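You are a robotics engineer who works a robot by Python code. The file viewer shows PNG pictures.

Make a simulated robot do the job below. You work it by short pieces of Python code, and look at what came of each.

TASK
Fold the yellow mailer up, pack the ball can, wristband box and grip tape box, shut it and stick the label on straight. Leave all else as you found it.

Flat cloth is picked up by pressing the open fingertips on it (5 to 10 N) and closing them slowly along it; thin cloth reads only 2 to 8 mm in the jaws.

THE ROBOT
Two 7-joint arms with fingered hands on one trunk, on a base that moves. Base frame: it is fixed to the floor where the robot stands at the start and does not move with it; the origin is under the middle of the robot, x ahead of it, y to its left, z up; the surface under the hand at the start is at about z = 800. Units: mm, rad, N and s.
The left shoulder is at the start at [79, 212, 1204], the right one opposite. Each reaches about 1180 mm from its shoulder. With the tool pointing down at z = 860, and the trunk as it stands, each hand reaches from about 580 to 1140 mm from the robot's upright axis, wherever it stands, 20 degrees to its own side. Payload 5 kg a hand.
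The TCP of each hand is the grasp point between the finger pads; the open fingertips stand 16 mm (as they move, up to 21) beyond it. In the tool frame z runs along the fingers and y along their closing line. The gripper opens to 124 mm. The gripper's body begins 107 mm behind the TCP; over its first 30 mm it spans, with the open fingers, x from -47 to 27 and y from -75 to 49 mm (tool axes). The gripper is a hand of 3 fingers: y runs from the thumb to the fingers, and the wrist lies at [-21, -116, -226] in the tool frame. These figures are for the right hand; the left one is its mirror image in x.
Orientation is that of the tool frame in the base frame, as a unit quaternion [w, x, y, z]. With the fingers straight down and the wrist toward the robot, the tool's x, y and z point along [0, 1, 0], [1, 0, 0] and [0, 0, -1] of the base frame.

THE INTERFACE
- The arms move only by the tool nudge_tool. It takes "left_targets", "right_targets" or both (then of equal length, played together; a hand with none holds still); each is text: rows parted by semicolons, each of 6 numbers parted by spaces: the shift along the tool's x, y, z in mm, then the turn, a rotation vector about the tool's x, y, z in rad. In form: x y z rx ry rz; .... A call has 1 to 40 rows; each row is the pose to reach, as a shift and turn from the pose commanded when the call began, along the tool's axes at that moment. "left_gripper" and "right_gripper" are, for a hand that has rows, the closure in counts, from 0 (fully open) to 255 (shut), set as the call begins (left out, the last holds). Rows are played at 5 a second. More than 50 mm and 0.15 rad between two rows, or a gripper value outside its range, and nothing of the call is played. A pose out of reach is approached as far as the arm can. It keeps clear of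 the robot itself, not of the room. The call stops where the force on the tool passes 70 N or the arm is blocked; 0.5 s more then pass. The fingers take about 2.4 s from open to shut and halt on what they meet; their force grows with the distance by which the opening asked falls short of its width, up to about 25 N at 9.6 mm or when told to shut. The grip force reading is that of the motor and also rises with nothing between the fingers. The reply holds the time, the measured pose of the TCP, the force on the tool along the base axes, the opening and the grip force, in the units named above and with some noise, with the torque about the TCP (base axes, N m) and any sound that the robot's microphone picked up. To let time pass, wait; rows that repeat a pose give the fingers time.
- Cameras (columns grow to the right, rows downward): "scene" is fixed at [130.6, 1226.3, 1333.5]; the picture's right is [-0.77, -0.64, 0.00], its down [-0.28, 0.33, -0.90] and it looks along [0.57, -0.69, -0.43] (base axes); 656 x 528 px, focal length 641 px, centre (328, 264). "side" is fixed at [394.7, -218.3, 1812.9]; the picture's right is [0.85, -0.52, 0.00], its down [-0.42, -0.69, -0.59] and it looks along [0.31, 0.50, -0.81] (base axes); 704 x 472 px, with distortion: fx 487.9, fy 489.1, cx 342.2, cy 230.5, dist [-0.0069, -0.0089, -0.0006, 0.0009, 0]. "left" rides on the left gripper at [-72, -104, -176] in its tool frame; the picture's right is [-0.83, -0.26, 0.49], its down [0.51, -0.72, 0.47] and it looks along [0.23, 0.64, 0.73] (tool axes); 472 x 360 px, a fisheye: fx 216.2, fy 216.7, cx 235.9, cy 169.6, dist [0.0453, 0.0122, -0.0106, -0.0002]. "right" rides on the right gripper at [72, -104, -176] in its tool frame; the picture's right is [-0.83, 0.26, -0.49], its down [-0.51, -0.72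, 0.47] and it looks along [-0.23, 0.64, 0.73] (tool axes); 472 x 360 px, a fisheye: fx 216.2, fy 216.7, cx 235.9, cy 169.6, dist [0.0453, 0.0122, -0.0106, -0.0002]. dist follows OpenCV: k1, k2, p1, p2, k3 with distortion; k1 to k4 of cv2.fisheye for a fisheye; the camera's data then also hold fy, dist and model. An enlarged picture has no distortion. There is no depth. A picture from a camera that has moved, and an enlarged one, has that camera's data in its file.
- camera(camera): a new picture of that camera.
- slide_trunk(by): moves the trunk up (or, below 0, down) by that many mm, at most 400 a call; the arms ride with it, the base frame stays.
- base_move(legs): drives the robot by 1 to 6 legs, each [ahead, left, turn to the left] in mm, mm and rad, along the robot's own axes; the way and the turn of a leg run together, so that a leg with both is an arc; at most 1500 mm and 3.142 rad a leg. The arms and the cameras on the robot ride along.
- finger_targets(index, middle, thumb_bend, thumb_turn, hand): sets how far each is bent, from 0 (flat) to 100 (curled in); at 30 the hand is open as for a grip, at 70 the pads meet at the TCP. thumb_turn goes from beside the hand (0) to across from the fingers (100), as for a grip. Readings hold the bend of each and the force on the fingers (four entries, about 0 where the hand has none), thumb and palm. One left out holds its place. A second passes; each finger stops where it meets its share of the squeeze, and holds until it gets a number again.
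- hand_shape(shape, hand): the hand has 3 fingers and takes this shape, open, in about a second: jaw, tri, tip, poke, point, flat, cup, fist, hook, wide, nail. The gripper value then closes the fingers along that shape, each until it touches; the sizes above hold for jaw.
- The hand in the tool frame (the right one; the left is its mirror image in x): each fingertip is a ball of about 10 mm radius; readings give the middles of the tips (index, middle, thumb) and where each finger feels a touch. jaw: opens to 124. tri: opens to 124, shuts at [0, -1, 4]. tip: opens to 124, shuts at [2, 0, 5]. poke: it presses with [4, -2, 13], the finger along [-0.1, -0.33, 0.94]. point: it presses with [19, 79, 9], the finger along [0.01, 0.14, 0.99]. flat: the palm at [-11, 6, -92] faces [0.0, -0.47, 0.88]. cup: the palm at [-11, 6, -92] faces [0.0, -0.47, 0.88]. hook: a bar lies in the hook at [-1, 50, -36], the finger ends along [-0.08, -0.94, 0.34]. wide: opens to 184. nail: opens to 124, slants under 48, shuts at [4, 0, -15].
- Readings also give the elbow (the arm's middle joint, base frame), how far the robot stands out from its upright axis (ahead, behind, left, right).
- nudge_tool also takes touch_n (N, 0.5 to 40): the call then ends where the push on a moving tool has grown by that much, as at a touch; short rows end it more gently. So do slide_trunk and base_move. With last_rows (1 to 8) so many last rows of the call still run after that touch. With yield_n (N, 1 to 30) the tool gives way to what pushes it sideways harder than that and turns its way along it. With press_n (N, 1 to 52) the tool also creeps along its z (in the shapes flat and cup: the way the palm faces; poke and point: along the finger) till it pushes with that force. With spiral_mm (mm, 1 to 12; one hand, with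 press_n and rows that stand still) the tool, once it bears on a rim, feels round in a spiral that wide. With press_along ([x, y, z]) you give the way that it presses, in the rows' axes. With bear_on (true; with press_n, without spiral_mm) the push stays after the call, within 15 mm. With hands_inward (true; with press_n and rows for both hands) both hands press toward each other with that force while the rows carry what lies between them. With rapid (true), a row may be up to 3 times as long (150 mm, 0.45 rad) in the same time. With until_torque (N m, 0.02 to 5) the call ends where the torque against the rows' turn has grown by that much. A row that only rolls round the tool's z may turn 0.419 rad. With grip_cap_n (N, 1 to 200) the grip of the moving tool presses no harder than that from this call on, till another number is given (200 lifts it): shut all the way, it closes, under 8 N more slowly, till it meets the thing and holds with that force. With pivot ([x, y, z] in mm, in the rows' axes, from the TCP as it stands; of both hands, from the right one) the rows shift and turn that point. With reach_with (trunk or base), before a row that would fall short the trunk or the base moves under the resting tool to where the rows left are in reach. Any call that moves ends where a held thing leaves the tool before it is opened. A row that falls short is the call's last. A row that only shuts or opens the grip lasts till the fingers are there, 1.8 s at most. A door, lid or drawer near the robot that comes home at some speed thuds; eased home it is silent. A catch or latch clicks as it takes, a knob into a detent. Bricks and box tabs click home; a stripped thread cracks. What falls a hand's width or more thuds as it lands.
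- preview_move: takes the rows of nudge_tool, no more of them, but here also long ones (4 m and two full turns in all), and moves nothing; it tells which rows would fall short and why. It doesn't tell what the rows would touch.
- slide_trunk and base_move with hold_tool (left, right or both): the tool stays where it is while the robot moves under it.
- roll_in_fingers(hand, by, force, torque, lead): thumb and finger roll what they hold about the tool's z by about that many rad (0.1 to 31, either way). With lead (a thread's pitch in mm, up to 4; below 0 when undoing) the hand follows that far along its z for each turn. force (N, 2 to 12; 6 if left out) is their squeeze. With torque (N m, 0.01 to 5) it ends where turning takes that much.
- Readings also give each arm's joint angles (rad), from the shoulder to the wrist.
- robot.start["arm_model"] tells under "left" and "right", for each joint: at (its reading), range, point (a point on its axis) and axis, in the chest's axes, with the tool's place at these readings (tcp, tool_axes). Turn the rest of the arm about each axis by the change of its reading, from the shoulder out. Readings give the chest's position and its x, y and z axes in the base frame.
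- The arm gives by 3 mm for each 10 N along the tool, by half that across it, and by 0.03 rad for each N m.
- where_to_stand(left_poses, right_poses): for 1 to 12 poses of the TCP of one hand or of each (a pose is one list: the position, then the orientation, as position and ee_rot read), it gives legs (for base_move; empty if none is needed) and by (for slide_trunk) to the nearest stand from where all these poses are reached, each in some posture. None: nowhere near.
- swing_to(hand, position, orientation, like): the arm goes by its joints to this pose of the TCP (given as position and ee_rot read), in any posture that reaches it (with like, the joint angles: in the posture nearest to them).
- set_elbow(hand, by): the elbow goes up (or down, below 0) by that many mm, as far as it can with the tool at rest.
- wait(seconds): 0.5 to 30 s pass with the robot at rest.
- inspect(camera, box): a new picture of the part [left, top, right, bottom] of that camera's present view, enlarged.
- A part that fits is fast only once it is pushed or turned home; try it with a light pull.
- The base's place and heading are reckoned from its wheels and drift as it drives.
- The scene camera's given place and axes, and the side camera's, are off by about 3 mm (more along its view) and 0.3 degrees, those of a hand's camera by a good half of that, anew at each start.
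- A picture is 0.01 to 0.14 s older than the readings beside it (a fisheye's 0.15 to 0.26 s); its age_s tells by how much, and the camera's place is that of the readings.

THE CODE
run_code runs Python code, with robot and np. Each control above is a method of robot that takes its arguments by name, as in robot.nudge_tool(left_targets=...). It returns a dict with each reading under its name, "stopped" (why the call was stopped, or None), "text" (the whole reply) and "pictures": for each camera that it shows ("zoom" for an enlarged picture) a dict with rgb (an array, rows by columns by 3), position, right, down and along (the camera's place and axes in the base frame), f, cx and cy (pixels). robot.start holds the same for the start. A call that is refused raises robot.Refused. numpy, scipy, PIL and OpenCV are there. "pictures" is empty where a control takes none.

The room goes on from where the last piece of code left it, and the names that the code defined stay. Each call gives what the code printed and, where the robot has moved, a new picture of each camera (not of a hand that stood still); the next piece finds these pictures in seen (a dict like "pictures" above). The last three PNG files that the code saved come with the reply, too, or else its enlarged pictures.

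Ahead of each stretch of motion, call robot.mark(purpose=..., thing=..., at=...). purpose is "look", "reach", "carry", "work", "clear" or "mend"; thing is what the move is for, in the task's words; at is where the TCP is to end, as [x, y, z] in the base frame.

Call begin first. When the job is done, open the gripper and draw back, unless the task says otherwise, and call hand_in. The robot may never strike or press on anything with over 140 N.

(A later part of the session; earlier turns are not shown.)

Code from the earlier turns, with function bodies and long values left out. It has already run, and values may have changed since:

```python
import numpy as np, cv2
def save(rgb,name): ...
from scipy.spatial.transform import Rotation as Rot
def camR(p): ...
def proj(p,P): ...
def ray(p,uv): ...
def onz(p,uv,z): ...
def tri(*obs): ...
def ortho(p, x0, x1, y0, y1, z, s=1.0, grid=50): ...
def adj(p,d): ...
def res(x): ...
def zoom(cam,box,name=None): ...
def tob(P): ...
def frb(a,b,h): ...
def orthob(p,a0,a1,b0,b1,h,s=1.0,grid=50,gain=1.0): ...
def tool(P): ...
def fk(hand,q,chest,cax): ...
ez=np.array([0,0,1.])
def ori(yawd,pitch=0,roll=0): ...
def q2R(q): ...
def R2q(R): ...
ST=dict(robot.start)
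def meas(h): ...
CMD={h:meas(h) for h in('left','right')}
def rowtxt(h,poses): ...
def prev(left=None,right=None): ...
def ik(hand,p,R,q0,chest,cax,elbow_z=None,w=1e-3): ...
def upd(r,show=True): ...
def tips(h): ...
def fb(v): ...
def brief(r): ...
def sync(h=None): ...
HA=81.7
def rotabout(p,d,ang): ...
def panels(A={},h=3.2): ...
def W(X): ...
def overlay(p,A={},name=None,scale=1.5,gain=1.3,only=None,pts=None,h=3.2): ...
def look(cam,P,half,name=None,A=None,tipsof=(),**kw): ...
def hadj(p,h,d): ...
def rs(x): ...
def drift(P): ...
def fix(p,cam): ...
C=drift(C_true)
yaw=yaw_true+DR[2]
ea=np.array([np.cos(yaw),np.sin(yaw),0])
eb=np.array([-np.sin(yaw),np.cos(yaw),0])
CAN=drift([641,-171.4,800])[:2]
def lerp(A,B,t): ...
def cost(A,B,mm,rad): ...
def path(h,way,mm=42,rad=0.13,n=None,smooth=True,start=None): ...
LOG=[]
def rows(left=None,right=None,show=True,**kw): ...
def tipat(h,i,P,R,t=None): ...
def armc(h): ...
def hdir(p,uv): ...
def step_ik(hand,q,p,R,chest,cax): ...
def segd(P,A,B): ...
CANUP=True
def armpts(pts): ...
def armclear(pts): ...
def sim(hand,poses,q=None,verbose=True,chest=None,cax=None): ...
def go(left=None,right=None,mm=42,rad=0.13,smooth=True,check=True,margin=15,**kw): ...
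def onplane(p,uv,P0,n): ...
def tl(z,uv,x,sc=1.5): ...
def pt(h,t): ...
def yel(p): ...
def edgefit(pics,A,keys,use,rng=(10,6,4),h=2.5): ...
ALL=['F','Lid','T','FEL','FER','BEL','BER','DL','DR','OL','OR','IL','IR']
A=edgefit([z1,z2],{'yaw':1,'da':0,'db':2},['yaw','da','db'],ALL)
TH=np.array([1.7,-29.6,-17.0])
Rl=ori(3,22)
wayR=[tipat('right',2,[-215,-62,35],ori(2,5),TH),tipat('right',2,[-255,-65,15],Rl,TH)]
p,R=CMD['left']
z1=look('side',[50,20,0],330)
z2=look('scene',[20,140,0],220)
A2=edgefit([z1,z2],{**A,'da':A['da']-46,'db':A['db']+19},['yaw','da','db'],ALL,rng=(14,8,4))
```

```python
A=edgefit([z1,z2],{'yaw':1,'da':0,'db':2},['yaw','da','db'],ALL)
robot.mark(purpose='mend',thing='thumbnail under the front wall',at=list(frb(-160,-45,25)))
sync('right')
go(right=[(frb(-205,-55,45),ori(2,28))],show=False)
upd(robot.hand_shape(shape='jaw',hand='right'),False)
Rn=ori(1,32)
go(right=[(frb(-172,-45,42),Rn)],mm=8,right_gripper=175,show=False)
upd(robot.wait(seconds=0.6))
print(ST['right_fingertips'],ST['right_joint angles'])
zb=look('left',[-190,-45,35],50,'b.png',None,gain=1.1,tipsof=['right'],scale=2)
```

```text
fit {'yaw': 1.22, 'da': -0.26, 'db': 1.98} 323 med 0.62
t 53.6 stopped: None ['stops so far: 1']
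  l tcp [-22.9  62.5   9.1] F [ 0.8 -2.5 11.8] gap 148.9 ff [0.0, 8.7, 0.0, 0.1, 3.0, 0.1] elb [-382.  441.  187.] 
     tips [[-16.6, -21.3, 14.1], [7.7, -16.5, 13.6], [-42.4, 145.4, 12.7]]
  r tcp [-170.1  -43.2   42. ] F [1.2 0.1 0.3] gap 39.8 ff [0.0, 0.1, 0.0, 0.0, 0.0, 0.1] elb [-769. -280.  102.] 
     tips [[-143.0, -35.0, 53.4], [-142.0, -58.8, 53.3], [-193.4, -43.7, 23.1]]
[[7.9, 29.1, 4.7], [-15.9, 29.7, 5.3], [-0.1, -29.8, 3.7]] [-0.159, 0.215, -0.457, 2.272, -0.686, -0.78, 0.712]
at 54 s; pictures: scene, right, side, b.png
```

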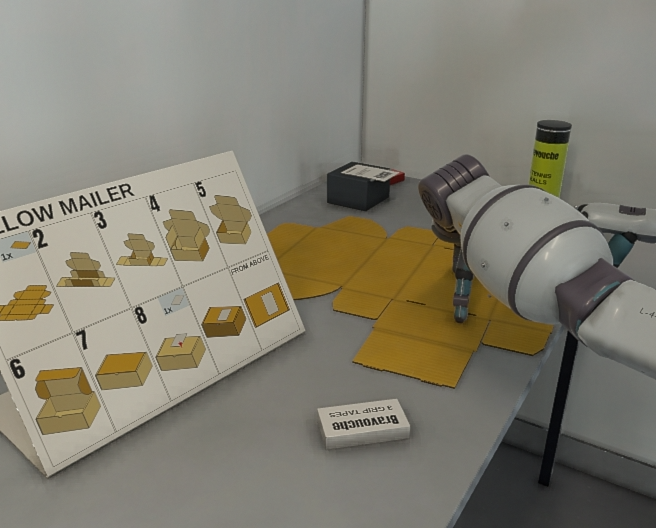

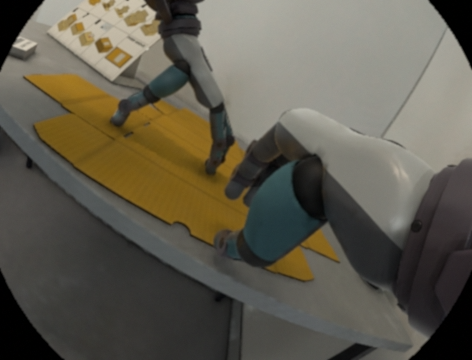

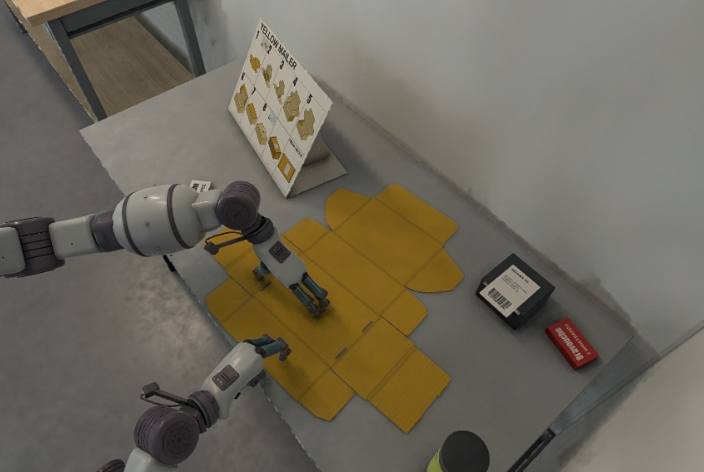

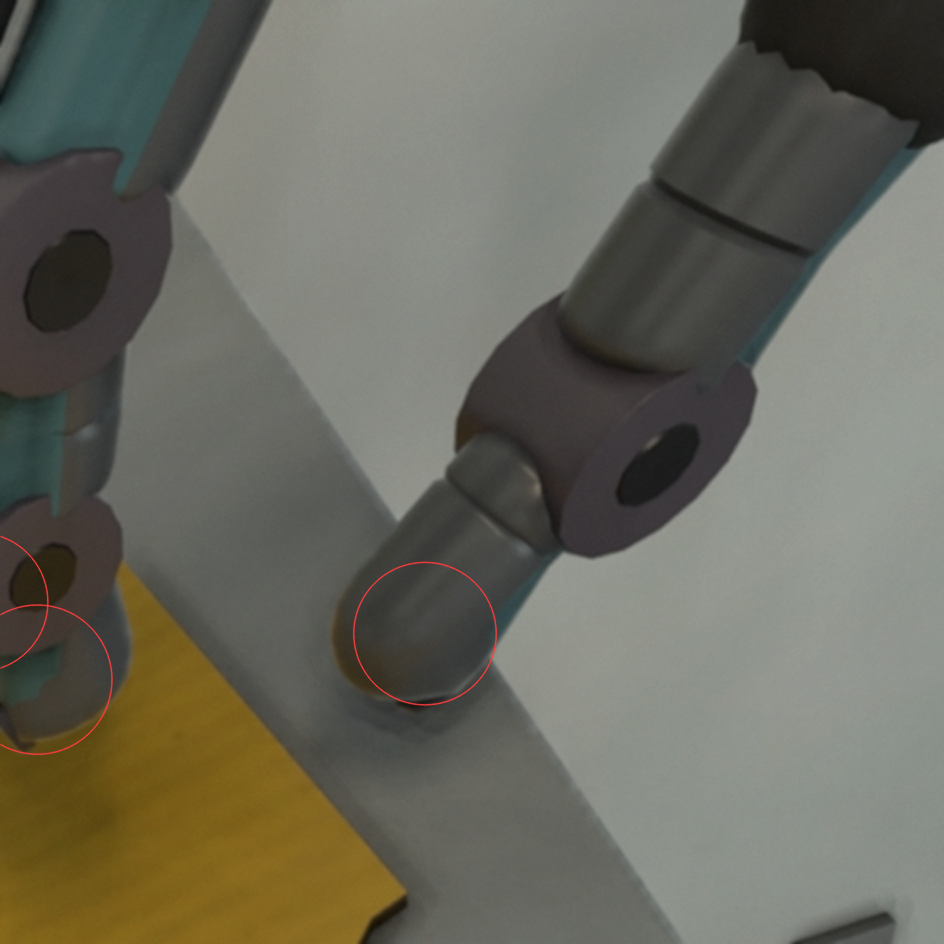

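```python
pR,RR=meas('right')
for n,uv,x in[('tipc',(415,635),0),('IPface',(658,464),12),('nail',(415,708),0)]: print(n,tl(zb,uv,x,2))
rows(left=[meas('left')]*2 if False else [CMD['left']]*2,press_n=26,bear_on=True,show=False)
NT=np.array([0,-33.0,15.8])
go(right=[tipat('right',2,[-186,-45,4],Rn,NT)],mm=5,show=False)
go(right=[tipat('right',2,[-186,-45,-4],Rn,NT)],mm=1.5,touch_n=2.5,check=False)
print(pt('right',NT),ST['right_fingertips'],ST['right_touch'])
```

```text
tipc [ -0.  -28.4   3.9]
IPface [ 12.  -39.8 -21.9]
nail [  0.  -34.2  14.5]
t 57.8 stopped: stopped in row 6 (right hand): the force on the tool changed by as much as was asked; the commanded pose now lies on the row's line, as far along as the tool got ["right joints allow a turn about the tool's z of: [0.175, -5.585]", 'stops so far: 1', "stopped in row 6 (right hand): the force on the tool changed by as much as was asked; the commanded pose now lies on the row's line, as far along as the tool got"]
  l tcp [-21.6  61.3  10.6] F [ 0.2  2.  27.6] gap 148.5 ff [0.0, 16.3, 0.0, 0.0, 10.6, 0.0] elb [-379.  444.  184.] 
     tips [[-15.5, -22.4, 15.7], [7.5, -18.5, 15.0], [-42.1, 143.8, 13.5]]
  r tcp [-164.2  -44.4   33.6] F [-0.8  0.2  1.6] gap 39.6 ff [0.0, 0.0, 0.0, 0.1, 1.3, 0.0] elb [-766. -277.  102.] 
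     tips [[-137.2, -36.1, 45.0], [-136.1, -59.9, 45.0], [-188.5, -45.0, 15.0]]
[-183.86379133  -44.90865787    2.72309458] [[7.9, 29.1, 4.7], [-15.9, 29.7, 5.3], [-0.1, -30.4, 2.9]] [None, None, [5.0, -33.8, 16.2]]
at 58 s; pictures: scene, right, side
```

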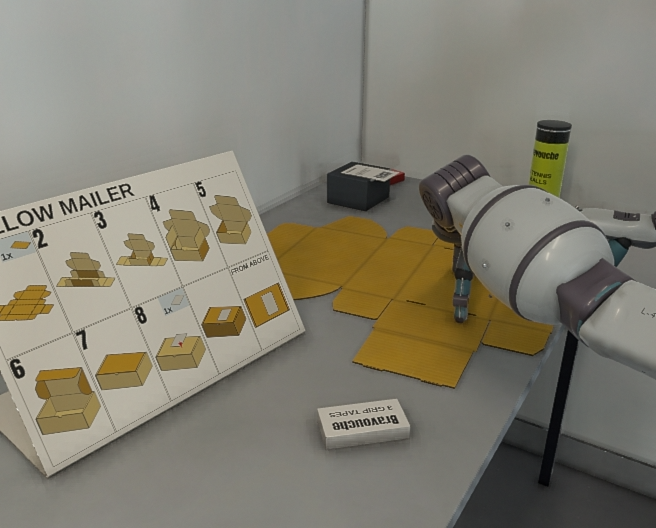

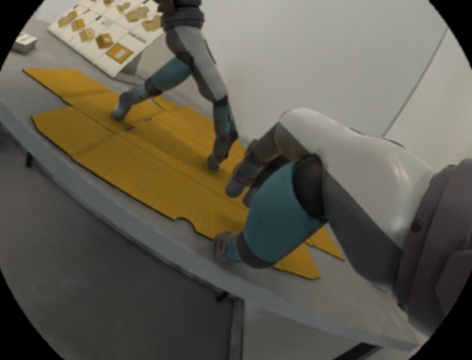

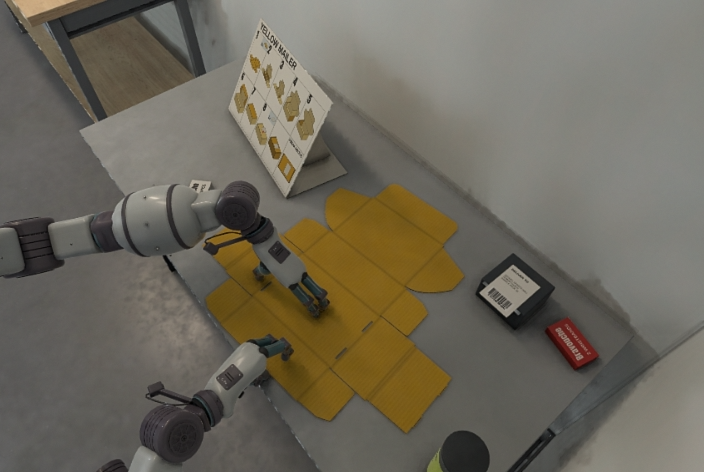

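```python
NT=np.array([0,-33.8,16.2])
robot.mark(purpose='work',thing='front wall of the yellow mailer',at=list(frb(-152,-45,33)))
p,R=meas('right')
go(right=[(p+3*ea-1.0*ez,R),(p+14*ea-1.0*ez,R)],mm=1.8,touch_n=9,check=False)
print(pt('right',NT),ST['right_fingertips'],ST['right_touch'])
look('right',[-178,-40,3],22,'a.png',None,gain=1.3)
look('left',[-178,-45,8],30,'b.png',None,gain=1.1)
```

```text
t 60.1 stopped: stopped in row 8 (right hand): the force on the tool changed by as much as was asked; the commanded pose now lies on the row's line, as far along as the tool got ["right joints allow a turn about the tool's z of: [0.175, -5.585]", 'stops so far: 1', "stopped in row 8 (right hand): the force on the tool changed by as much as was asked; the commanded pose now lies on the row's line, as far along as the tool got"]
  l tcp [-22.1  61.4  10.7] F [-0.6  1.3 24.3] gap 148.2 ff [0.1, 15.4, 0.0, 0.0, 9.6, 0.0] elb [-379.  444.  184.] 
     tips [[-16.0, -22.3, 15.8], [8.3, -18.2, 15.4], [-40.6, 144.3, 14.3]]
  r tcp [-157.1  -43.    33.4] F [-5.5  1.1  1.6] gap 39.5 ff [0.0, 0.1, 0.0, 0.0, 7.3, 0.1] elb [-755. -274.   96.] 
     tips [[-129.9, -34.8, 44.6], [-128.8, -58.6, 44.5], [-182.6, -43.4, 13.4]]
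[-177.39136352  -43.32134008    1.89812839] [[7.9, 29.1, 4.7], [-15.9, 29.7, 5.3], [-0.1, -32.2, 3.7]] [None, None, [-4.5, -35.6, 15.9]]
at 60 s; pictures: scene, right, side, a.png, b.png
```

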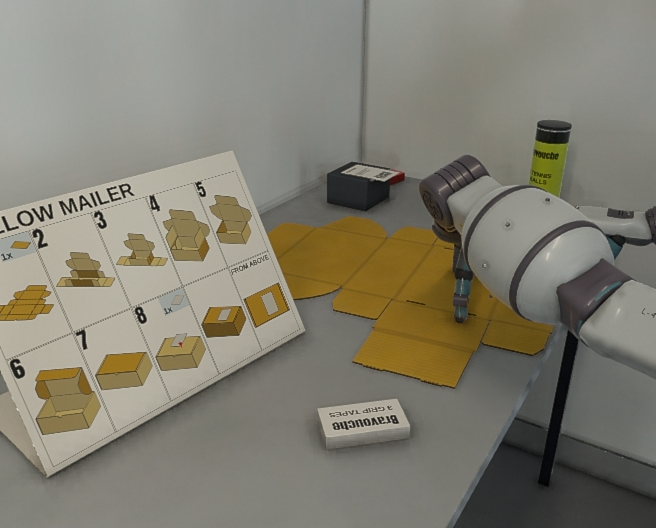

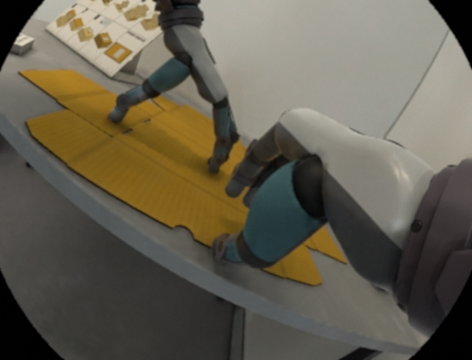

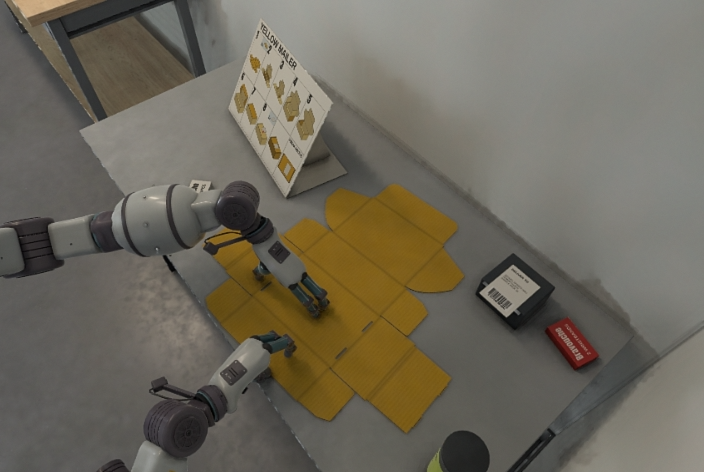

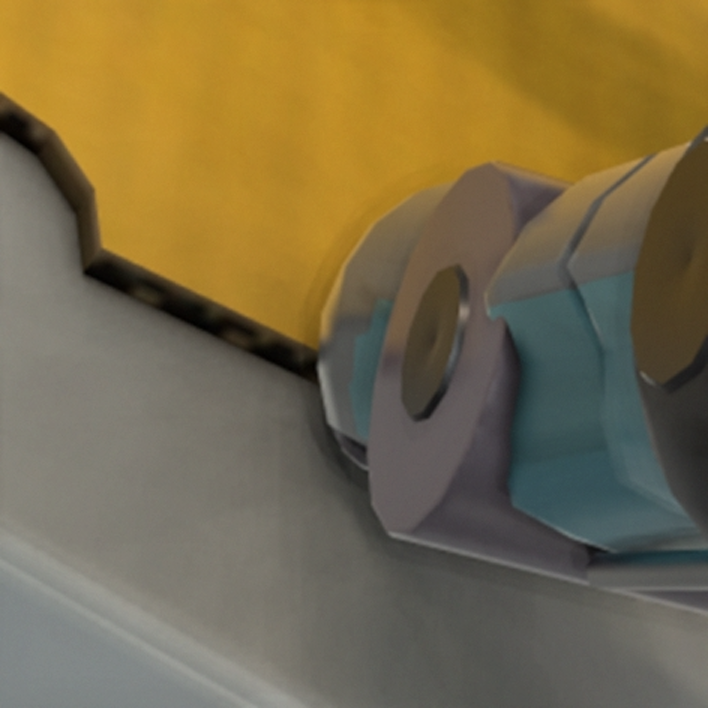

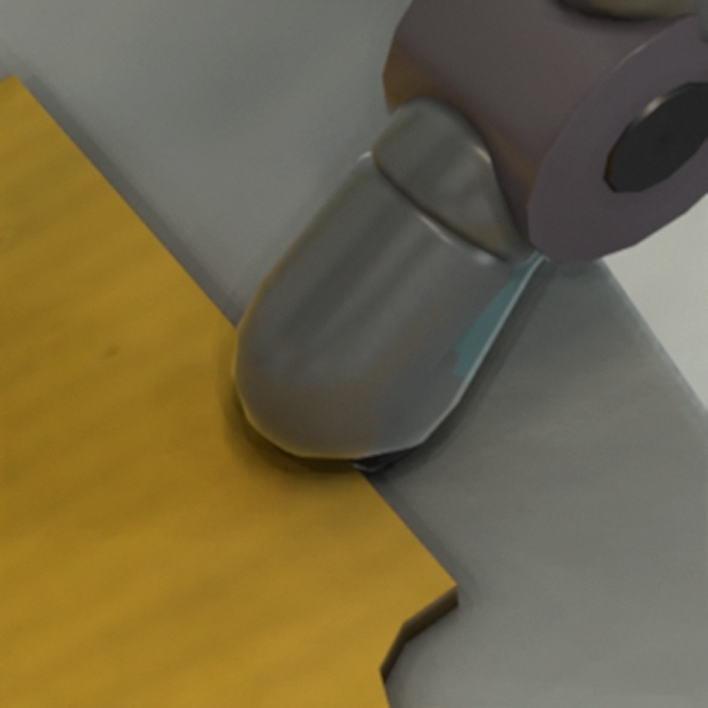

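```python
robot.mark(purpose='work',thing='front wall of the yellow mailer',at=list(frb(-140,-45,60)))
p,R=meas('right'); n0=pt('right',np.array([0,-35.6,15.9])); hgP=frb(n0[0]+97.3,0,n0[2]+0.5)
axis=Rot.from_rotvec(ez*np.radians(A['yaw'])).as_matrix()@eb
def turn(pose,P0,ax,deg,rotfrac=1.0,about=None):
    Rr=Rot.from_rotvec(ax*np.radians(deg)).as_matrix(); Rh=Rot.from_rotvec(ax*np.radians(deg*rotfrac)).as_matrix()
    t=np.zeros(3) if about is None else about; X=pose[0]+pose[1]@t; X2=P0+Rr@(X-P0); R2=Rh@pose[1]; return (X2-R2@t,R2)
P=[turn((p,R),hgP,axis,f) for f in np.linspace(0,22,11)[1:]]
d=R.T@(ea*np.cos(.15)-ez*np.sin(.15))
rows(right=[(p,R)]+P,press_n=8,press_along=[float(v) for v in d])
print(pt('right',NT),ST['right_fingertips'],ST['right_touch'])
look('right',[-165,-40,35],50,'a.png',None,gain=1.3)
look('left',[-165,-45,35],60,'b.png',None,gain=1.1)
```

```text
t 62.8 stopped: None ["right joints allow a turn about the tool's z of: [0.349, -5.236]", 'stops so far: 1']
  l tcp [-21.3  60.9  10.7] F [ 1.   0.6 26.8] gap 148.3 ff [0.1, 16.3, 0.1, 0.1, 9.9, 0.0] elb [-379.  444.  184.] 
     tips [[-15.0, -22.8, 15.8], [8.4, -19.3, 15.5], [-40.8, 143.1, 13.3]]
  r tcp [-133.   -43.3   55.8] F [-0.   0.7  0.8] gap 38.3 ff [0.0, 0.1, 0.0, 0.0, 0.1, 0.0] elb [-635. -265.   72.] 
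     tips [[-103.7, -35.0, 56.3], [-102.6, -58.8, 56.1], [-161.2, -43.8, 46.2]]
[-163.37069645  -44.07088627   33.81245735] [[7.9, 29.1, 4.7], [-15.9, 29.7, 5.3], [0.1, -29.4, 4.4]] [None, None, [-4.5, -35.6, 15.9]]
at 63 s; pictures: scene, right, side, a.png, b.png
```

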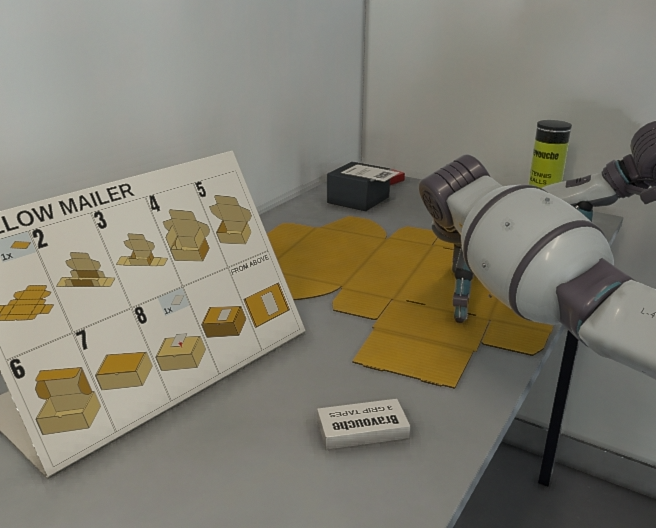

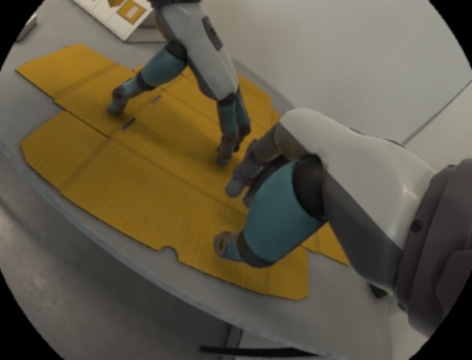

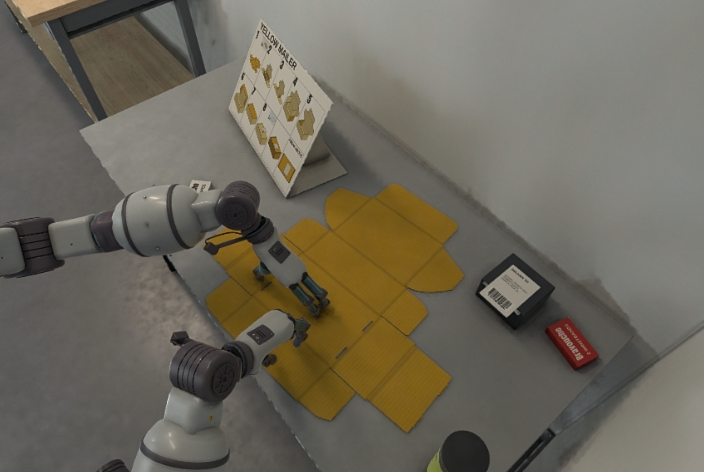

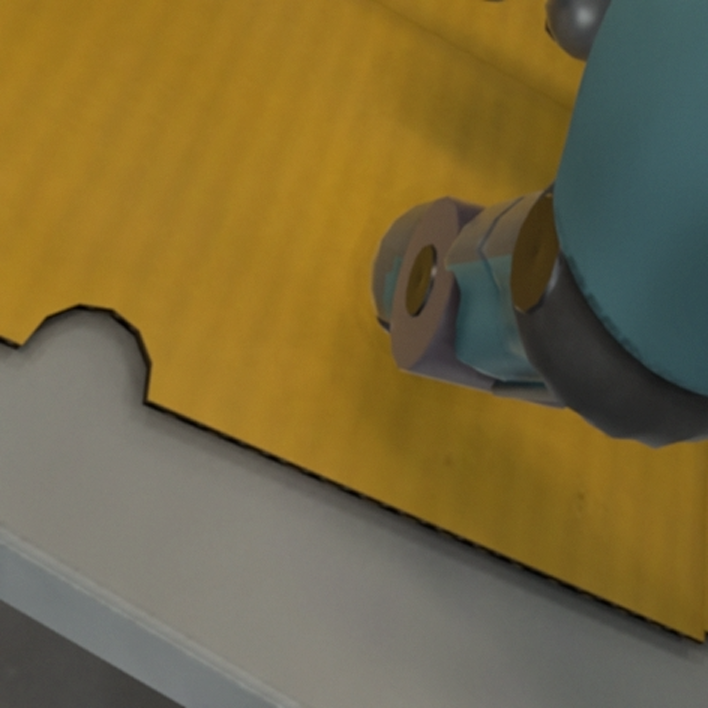

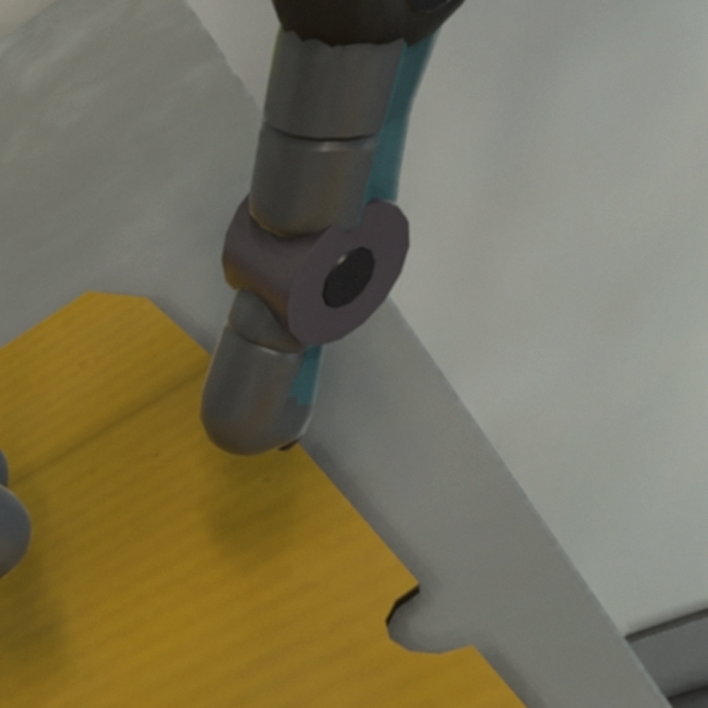

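```python
z1=look('side',[80,0,0],330); z2=look('scene',[60,120,0],220); z3=look('left',[-130,40,0],100); z4=look('right',[-150,40,0],110)
A=edgefit([z1,z2],A,['yaw','da','db'],[n for n in ALL if n[0]!='F'])
for zs in([z1,z2],[z3],[z4]): edgefit(zs,A,['F'],['F','FEL','FER'])
look('right',[-179,100,0],40,'a.png',None,gain=1.5)
look('left',[-100,-125,0],50,'b.png',None,gain=1.1)
look('scene',[-150,170,0],50,'c.png',None)
```

```text
fit {'yaw': 1.36, 'da': 0.29, 'db': 2.13} 259 med 0.53
fit {'F': 0.36} 60 med 0.73
fit {'F': -1.23} 35 med 0.22
fit {'F': -0.15} 33 med 0.26
at 63 s; pictures: a.png, b.png, c.png
```

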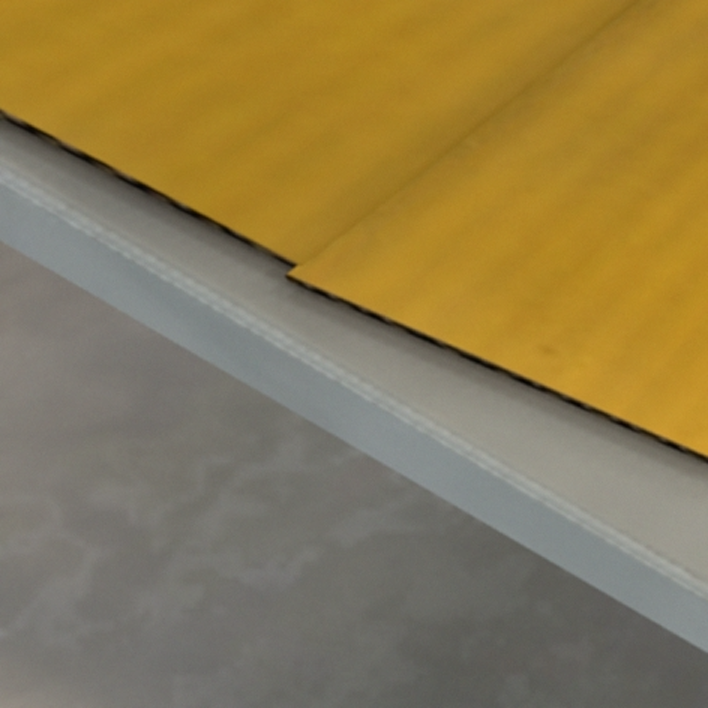

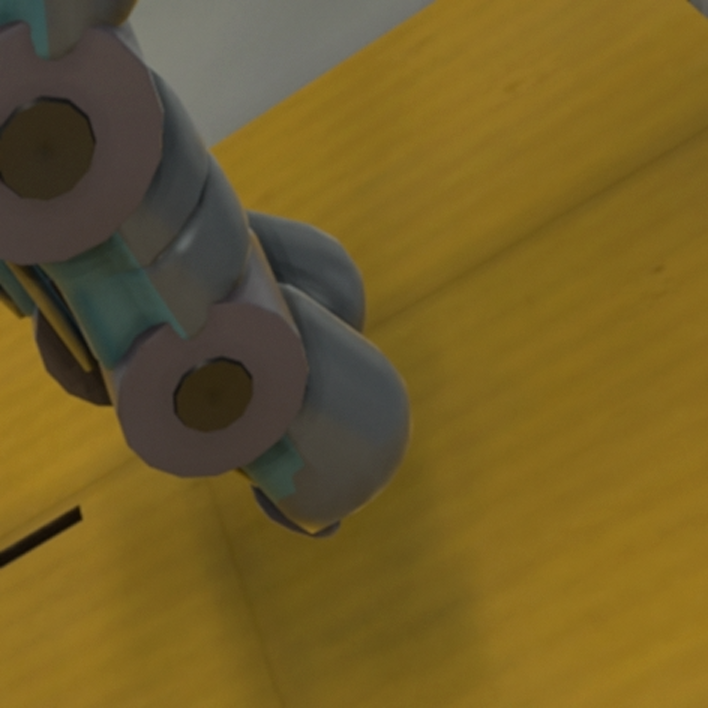

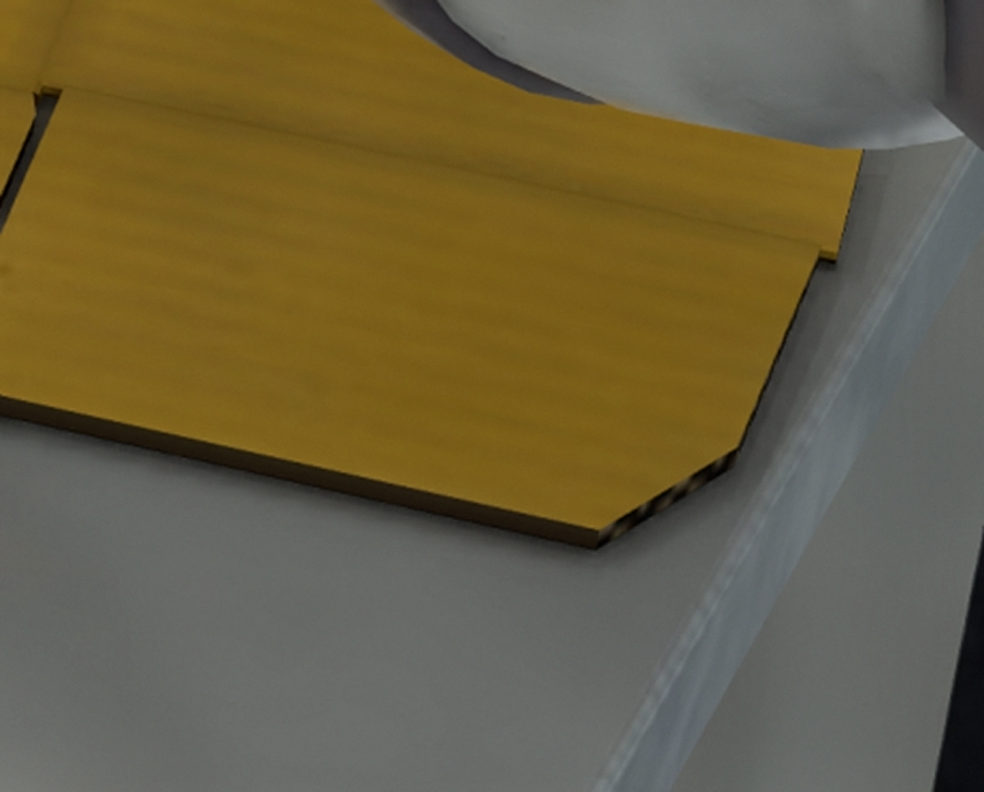

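```python
def B2(P,A_=None):   # blank coords -> box frame
    A_=A_ or A; c,s=np.cos(np.radians(A_['yaw'])),np.sin(np.radians(A_['yaw'])); return np.array([A_['da']+c*P[0]-s*P[1],A_['db']+s*P[0]+c*P[1],P[2]])
robot.mark(purpose='mend',thing='pull the yellow mailer to the table edge',at=list(frb(165,-170,15)))
sync()
FN=np.array([7.9,28.0,17.0])   # index nail, jaw at about 40 mm
Rp=ori(0,-8); tgt=B2([188,-168,12]); print(tgt)
go(left=[(frb(-10,63,42),ori(-80)),(frb(92,88,42),ori(-80))],right=[(frb(-90,-130,60),ori(0,5)),(frb(120,-170,50),Rp),tipat('right',0,tgt,Rp,FN)],left_gripper=190)
print(ST['left_fingertips'],armclear(armc('right')))
look('right',B2([185,-168,5]),45,'a.png',A,gain=1.3)
look('side',B2([185,-168,5]),50,'b.png',A,gain=1.3,tipsof=['right'])
```

```text
[ 192.2243948  -161.36063611   12.        ]
t 66.0 stopped: None ["left joints allow a turn about the tool's z of: [2.269, -3.316]", "right joints allow a turn about the tool's z of: [2.094, -1.745]", 'stops so far: 1']
  l tcp [88.7 89.8 25.5] F [0.9 0.1 0.4] gap 46.6 ff [0.0, 0.0, 0.0, 0.1, 0.0, 0.0] elb [-303.  402.  228.] 
     tips [[86.8, 57.1, 19.8], [109.9, 60.3, 20.1], [83.4, 123.2, 23.2]]
  r tcp [ 170.4 -168.4   27.1] F [-0.5 -0.7 -1.5] gap 38.3 ff [0.0, 0.1, 0.1, 0.1, 0.0, 0.1] elb [-336. -289.  167.] 
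     tips [[198.4, -160.4, 18.3], [199.0, -184.2, 17.4], [140.6, -168.4, 27.0]]
[[-7.3, 32.0, 5.3], [16.0, 32.7, 4.6], [0.4, -33.8, 2.9]] {'can': 78, 'tab': 129, 'wall': 180, 'board': 427}
at 66 s; pictures: scene, right, left, side, a.png, b.png
```

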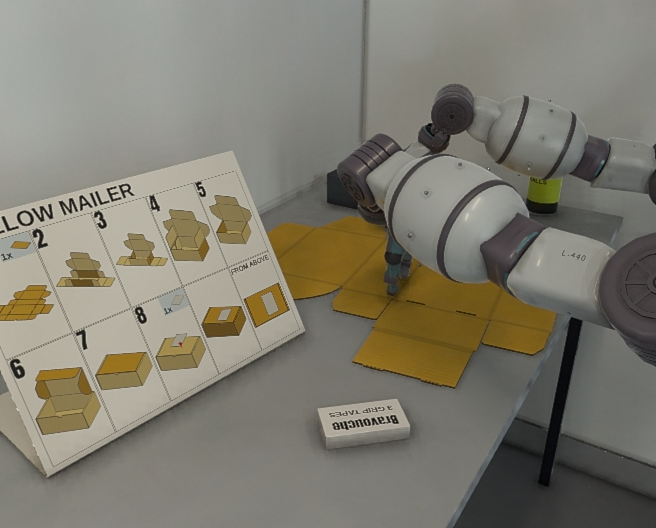

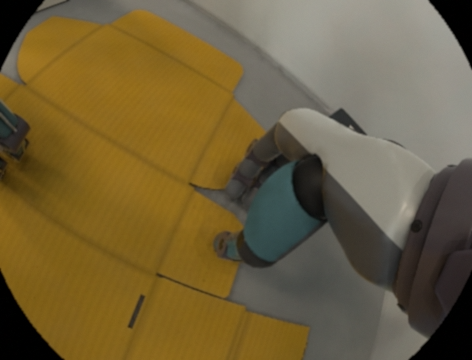

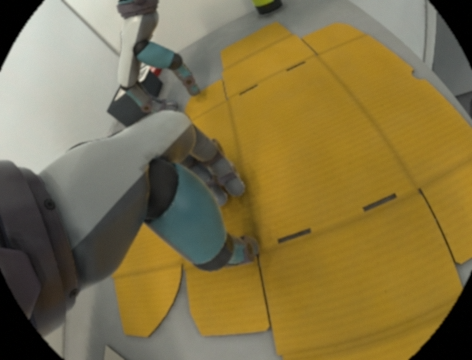

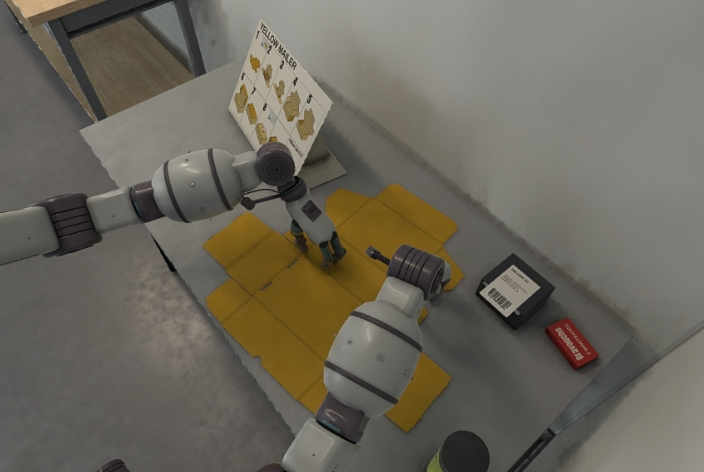

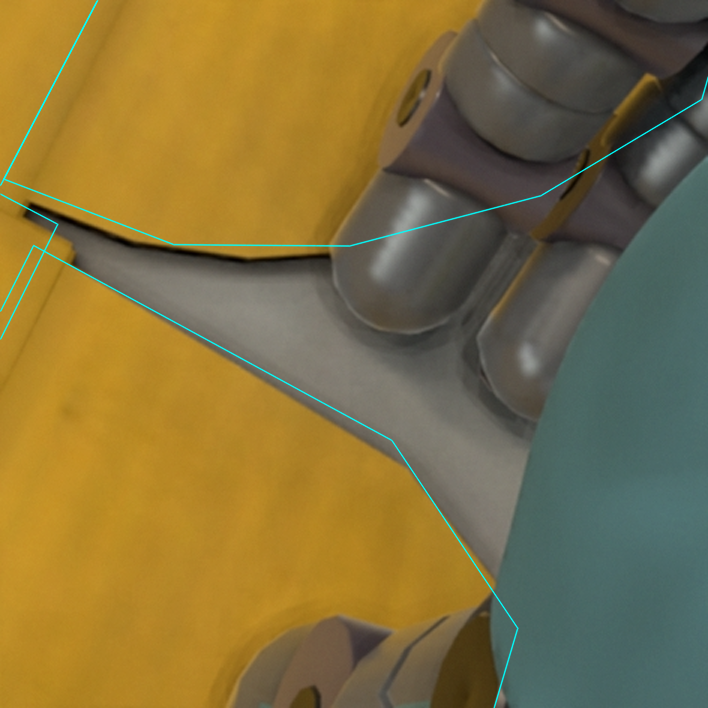

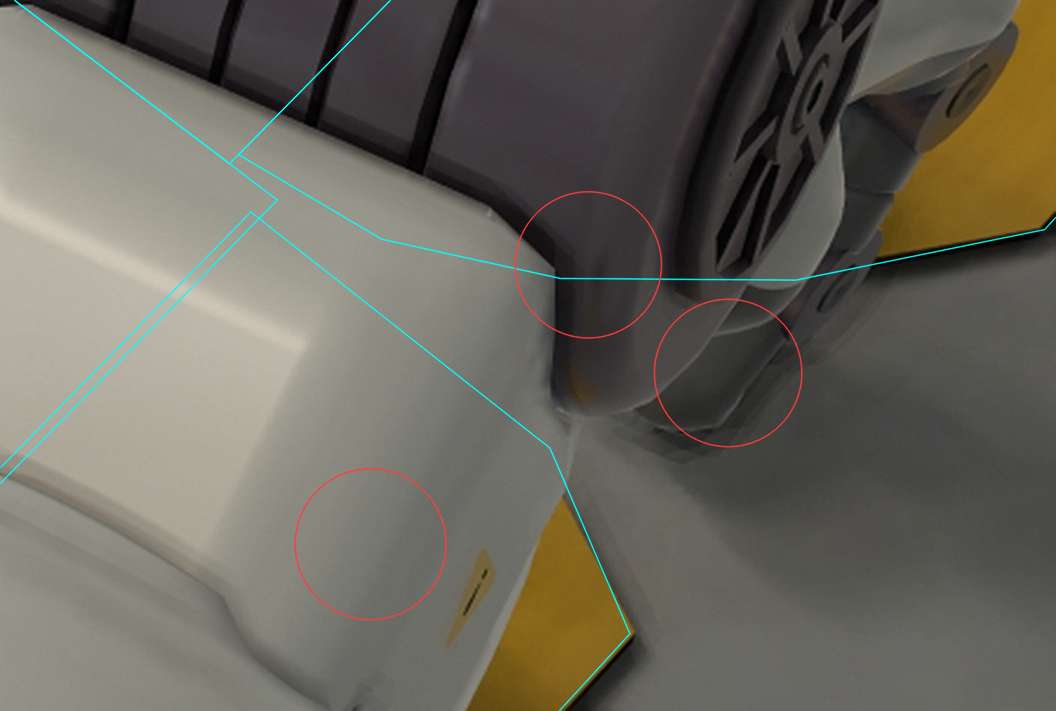

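```python
def rows(left=None,right=None,show=True,**kw):
    if left: kw['left_targets']=rowtxt('left',left)
    if right: kw['right_targets']=rowtxt('right',right)
    r=robot.nudge_tool(**kw); upd(r,show); LOG.append(r['text'])
    for h in('left','right'):
        if h+'_touch' not in r: ST[h+'_touch']=None
    for h,P in(('left',left),('right',right)):
        if P:
            m=meas(h); F=np.linalg.norm(ST[h+'_force']); e=np.linalg.norm(m[0]-P[-1][0]); er=Rot.from_matrix(m[1].T@P[-1][1]).magnitude()
            if r['stopped'] or any(k in kw for k in('press_n','yield_n')) or e>3+0.4*max(F-1.5,0) or (er>0.025 and F<2): CMD[h]=m
            else: CMD[h]=P[-1]
    return r
sync(); p,R=CMD['right']
go(right=[(p-3*ea-9*ez,R)],mm=2,touch_n=2.5,check=False); print(ST['right_touch'])
robot.mark(purpose='work',thing='pull the yellow mailer to the table edge',at=list(frb(95,-168,21)))
p,R=CMD['right']
rows(right=path('right',[(p-76*ea,R)],mm=7),press_n=2.5); print(ST['right_touch'])
z1=look('side',[50,20,0],330); z2=look('scene',[20,140,0],220)
A2=edgefit([z1,z2],{'yaw':-6,'da':-38,'db':12},['yaw','da','db'],ALL,rng=(18,12,8,4))
overlay(z1,A2,'a.png')
```

```text
t 67.5 stopped: None ["right joints allow a turn about the tool's z of: [2.094, -1.745]", 'stops so far: 1']
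  l tcp [88.7 89.8 25.3] F [-0.6  0.1  0.2] gap 46.6 ff [0.0, 0.1, 0.1, 0.0, 0.0, 0.0] elb [-303.  402.  228.] 
     tips [[86.8, 57.1, 19.6], [109.9, 60.3, 19.9], [83.4, 123.2, 23.0]]
  r tcp [ 165.5 -168.2   21.2] F [-0.   0.2  0.2] gap 38.3 ff [0.2, 0.0, 0.0, 0.0, 0.1, 0.0] elb [-340. -292.  165.] 
     tips [[193.5, -160.2, 12.4], [194.1, -184.0, 11.5], [135.7, -168.2, 21.1]]
None
t 70.1 stopped: None ["right joints allow a turn about the tool's z of: [3.142, -3.316]", 'stops so far: 1']
  l tcp [88.3 89.8 25.5] F [-0.4 -0.5  0.3] gap 46.6 ff [0.0, 0.0, 0.0, 0.0, 0.0, 0.1] elb [-303.  402.  228.] 
     tips [[86.4, 57.1, 19.8], [109.5, 60.3, 20.1], [83.0, 123.2, 23.2]]
  r tcp [  89.4 -168.6   21.9] F [ 1.5 -0.6  2.7] gap 37.5 ff [5.5, 0.0, 0.0, 0.0, 0.0, 0.0] elb [-401. -310.  136.] 
     tips [[116.3, -159.7, 11.7], [118.2, -184.3, 12.4], [59.7, -168.6, 21.6]]
[[10.2, 29.2, 15.0], None, None]
fit {'yaw': -7.07, 'da': -39.29, 'db': 26.07} 298 med 0.6
at 70 s; pictures: scene, right, side, a.png
```

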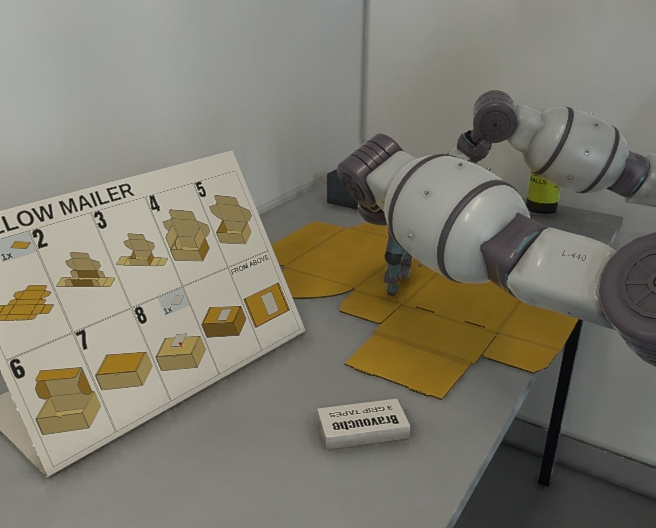

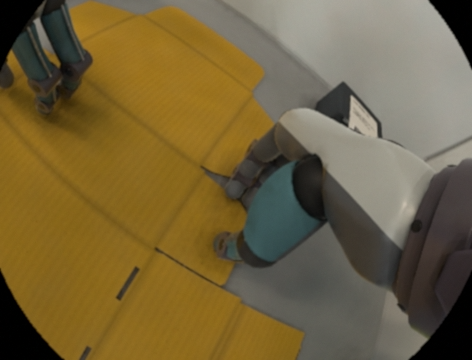

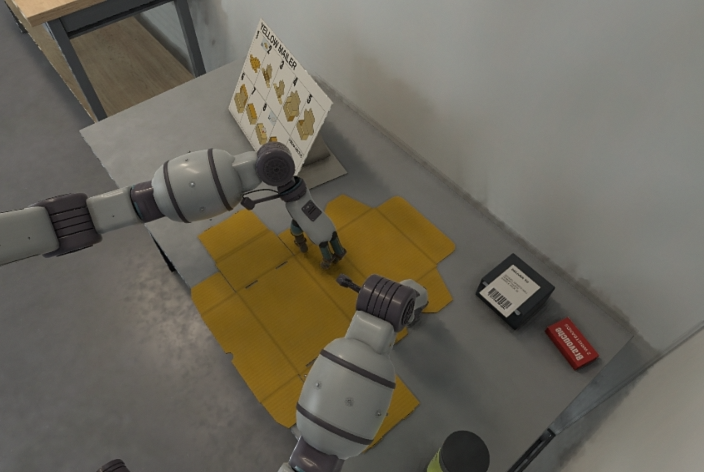

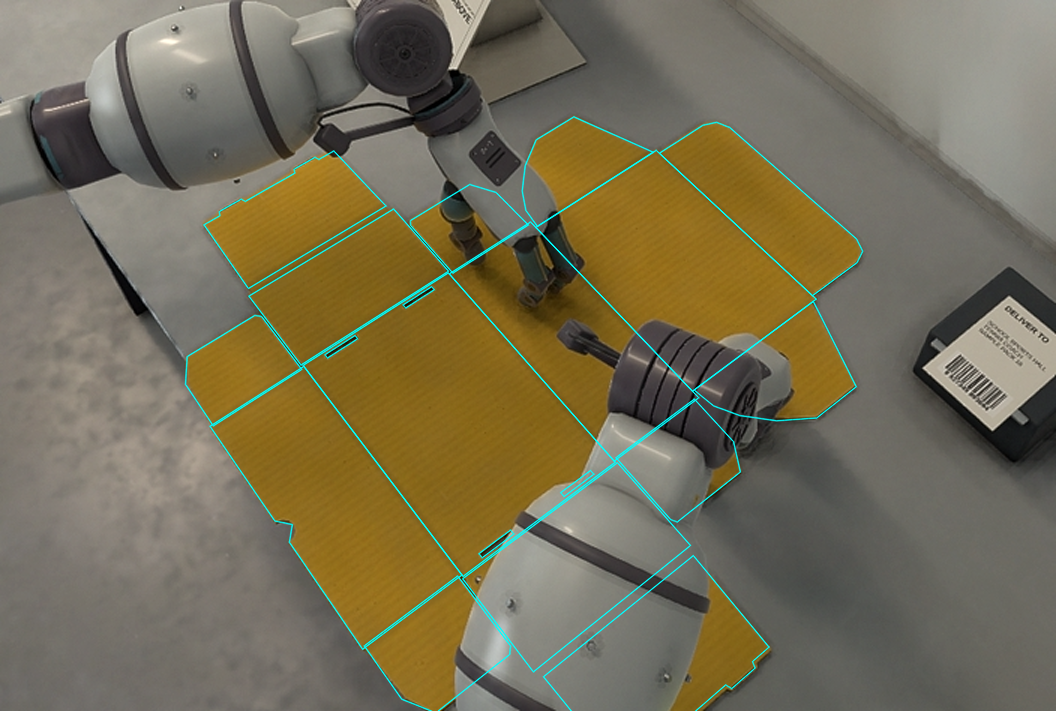

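```python
C0=C.copy(); ea0=ea.copy(); eb0=eb.copy(); yaw0=yaw
def tob0(P): d=np.asarray(P)-C0; return np.array([d@ea0,d@eb0,d[2]])
def rebase(A_):
    global C,ea,eb,yaw
    C=C+A_['da']*ea+A_['db']*eb; yaw=yaw+np.radians(A_['yaw']); ea=np.array([np.cos(yaw),np.sin(yaw),0]); eb=np.array([-np.sin(yaw),np.cos(yaw),0])
    return {**A_,'yaw':0.,'da':0.,'db':0.}
def armpts(pts,f=None):
    f=f or tob0
    B=np.array([f(p) for p in pts]); t=np.linspace(0,1,12)[:,None]
    P=np.vstack([B[1]+(B[3]-B[1])*t,B[3]+(B[5]-B[3])*t,B[6:7]]); rad=np.r_[np.full(12,62),np.interp(t[:,0],[0,.3,.55,.75,.9,1],[62,55,82,78,50,58]),42]
    return P,rad
def armclear(pts):
    P,rad=armpts(pts); cb=tob0(np.r_[CAN,800]); o={}
    if CANUP: o['can']=(np.hypot(np.maximum(np.linalg.norm(P[:,:2]-cb[:2],axis=1)-38,0),np.maximum(P[:,2]-203,0))-rad).min()
    o['tab']=(np.hypot(np.maximum((-198+0.105*P[:,1])-P[:,0],0),np.maximum(P[:,2],0))-rad).min()
    o['wall']=min((P[:,1]-(-627+(454-P[:,0])*0.122)-rad).min(),((454+(P[:,1]+627)*0.122)-P[:,0]-rad).min())
    o['board']=min((segd(P,np.array([172,290,0.]),np.array([309,247,265.]))-rad).min(),(segd(P,np.array([425,645,265.]),np.array([309,247,265.]))-rad).min())
    return {k:int(v) for k,v in o.items()}
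A=rebase(A2)
def handmodel(h,gap=None):
    g=(ST[h+'_finger_gap'] if gap is None else gap)/2+10; u=np.clip((g-10)/62,0,1.5); L=lambda a,b:np.array(a)+(np.array(b)-np.array(a))*u
    zt=4-22*np.clip((g-72)/29,0,1)**1.3; dz=np.array([0,0,zt-4])
    ch={'thumb':[([0,-g,zt],10),(L([0,-27,-19],[3,-64,-22])+dz*.6,14),(L([3,-40,-57],[7,-53,-61])+dz*.2,15),([8,-42,-108],20)],
        'index':[([9,g,zt],10),(L([11,22,-11],[12,65,-14])+dz*.8,12),(L([12,36,-39],[14,54,-43])+dz*.4,13),([14,32,-98],13)],
        'middle':[([-16,g,zt],10),(L([-15,27,-7],[-13,81,-13])+dz*.8,12),(L([-14,48,-35],[-14,80,-48])+dz*.4,13),([-14,42,-98],13)],
        'palmA':[([12,28,-104],18),([0,-45,-140],24)],'palmB':[([-16,35,-102],18),([-20,-45,-140],22)],
        'flange':[([-21,-60,-152],36),([-21,-83,-182],40),([-21,-116,-226],55)],'cam':[([10,-85,-175],8),([72,-104,-176],8),([74,-112,-184],18)]}
    P=[];Rr=[];N=[]
    for n,c in ch.items():
        for (a,ra),(b,rb) in zip(c[:-1],c[1:]):
            for t in np.linspace(0,1,5): P.append(np.array(a)*(1-t)+np.array(b)*t); Rr.append(ra*(1-t)+rb*t); N.append(n)
    P=np.array(P,float)
    if h=='left': P[:,0]*=-1
    return P,np.array(Rr),np.array(N)
def polyd(P,X):
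    o=X[0]; e1=X[-1]-X[0]; e1/=np.linalg.norm(e1); n=np.cross(e1,X[len(X)//2-1 if len(X)>4 else 1]-o); n/=np.linalg.norm(n); e2=np.cross(n,e1)
    c=np.c_[(X-o)@e1,(X-o)@e2].astype(np.float32); Q=P-o
    d2=np.array([max(0,-cv2.pointPolygonTest(c,(float(q@e1),float(q@e2)),True)) for q in Q]); return np.hypot(d2,Q@n)
def clear(h,pose,Pn,gap=None,q=None,lim=25,skip=()):
    P,rad,N=handmodel(h,gap); P=np.array([tob(pose[0]+pose[1]@p) for p in P])
    if q is not None:
        Pa,ra=armpts(fk(h,q,ST['chest position'],ST['chest axes'])[2],tob); P=np.vstack([P,Pa]); rad=np.r_[rad,ra]; N=np.r_[N,['arm']*len(ra)]
    out={}
    for n,X in Pn.items():
        if n.startswith('slot') or n in skip: continue
        d=polyd(P,X)-rad-1.6
        for k in set(N):
            v=d[N==k].min()
            if v<lim: out[n+':'+k]=int(round(v))
    return out
def tilt(Pn,deg,keep=('B','Lid','T','BEL','BER','DL','DR')):
    T=rotabout([HA,0,1.6],[0,1,0],deg); return {n:(X if n in keep else X@T[:3,:3].T+T[:3,3]) for n,X in Pn.items()}
print([tob(t).round(0) for t in tips('left')],[tob(t).round(0) for t in tips('right')])
for deg in(45,55,65): print(deg,clear('left',meas('left'),tilt(panels({},1.6),deg),q=ST['left_joint angles'],skip=('B','Lid','BEL','DL'),lim=40))
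for dz in (100,180):
    q,e,pts=ik('left',*meas('left'),np.array(ST['left_joint angles']),ST['chest position'],ST['chest axes'],ST['left_elbow'][2]+dz)
    for deg in(55,65): print(dz,deg,clear('left',meas('left'),tilt(panels({},1.6),deg),q=q,skip=('B','Lid','BEL','DL'),lim=40),armclear(pts))
THc=np.array([0,-34.5,3.7]); Rf=ori(18,35)
P0=tipat('right',2,[-176,-50,-14],Rf,THc)
way=[(meas('right')[0]+40*ez,meas('right')[1]),tipat('right',2,[-190,-70,45],ori(15,25),THc),tipat('right',2,[-200,-50,-14],Rf,THc),P0]
P=path('right',way); q,_=sim('right',P); print(prev(right=P)['text'],len(P))
print('can',tob(np.r_[CAN,800]))
```

```text
[array([121.,  46.,  20.]), array([143.,  52.,  20.]), array([109., 111.,  23.])] [array([ 177., -165.,   12.]), array([ 182., -189.,   12.]), array([ 122., -181.,   22.])]
45 {'base:thumb': 23, 'base:index': 31, 'FEL:arm': 5, 'OL:thumb': 27}
55 {'base:thumb': 23, 'base:index': 31, 'FEL:arm': -19, 'OL:thumb': 27, 'OL:arm': 29, 'IL:arm': 31}
65 {'base:thumb': 22, 'base:index': 31, 'F:arm': 30, 'F:cam': 30, 'FEL:arm': -38, 'FEL:cam': 13, 'OL:thumb': 26, 'OL:arm': 15, 'IL:arm': 19}
100 55 {'base:thumb': 23, 'base:index': 31, 'FEL:arm': 27, 'OL:thumb': 27} {'can': 551, 'tab': 166, 'wall': 403, 'board': 136}
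100 65 {'base:thumb': 22, 'base:index': 31, 'F:cam': 30, 'FEL:arm': -4, 'FEL:cam': 13, 'OL:thumb': 26} {'can': 551, 'tab': 166, 'wall': 403, 'board': 136}
180 55 {'base:thumb': 23, 'base:index': 31, 'OL:thumb': 27} {'can': 551, 'tab': 166, 'wall': 403, 'board': 136}
180 65 {'base:thumb': 22, 'base:index': 31, 'F:cam': 30, 'FEL:arm': 17, 'FEL:cam': 13, 'OL:thumb': 26} {'can': 551, 'tab': 166, 'wall': 403, 'board': 136}
right q [-0.21  0.23 -0.48  2.19 -0.68 -0.55  0.7 ] err 0.0 elbow [-708. -402.  112.] wrist [-358. -131.  127.] {'can': 96, 'tab': 128, 'wall': 111, 'board': 472}
every row is in reach
right fingertips at the last pose, as now bent (base frame): [[442.0, 250.0, 821.0], [453.0, 227.0, 822.0], [401.0, 221.0, 789.0]] 11
can [  15.41418008 -460.92300604    0.        ]
at 70 s; pictures: scene, side
```

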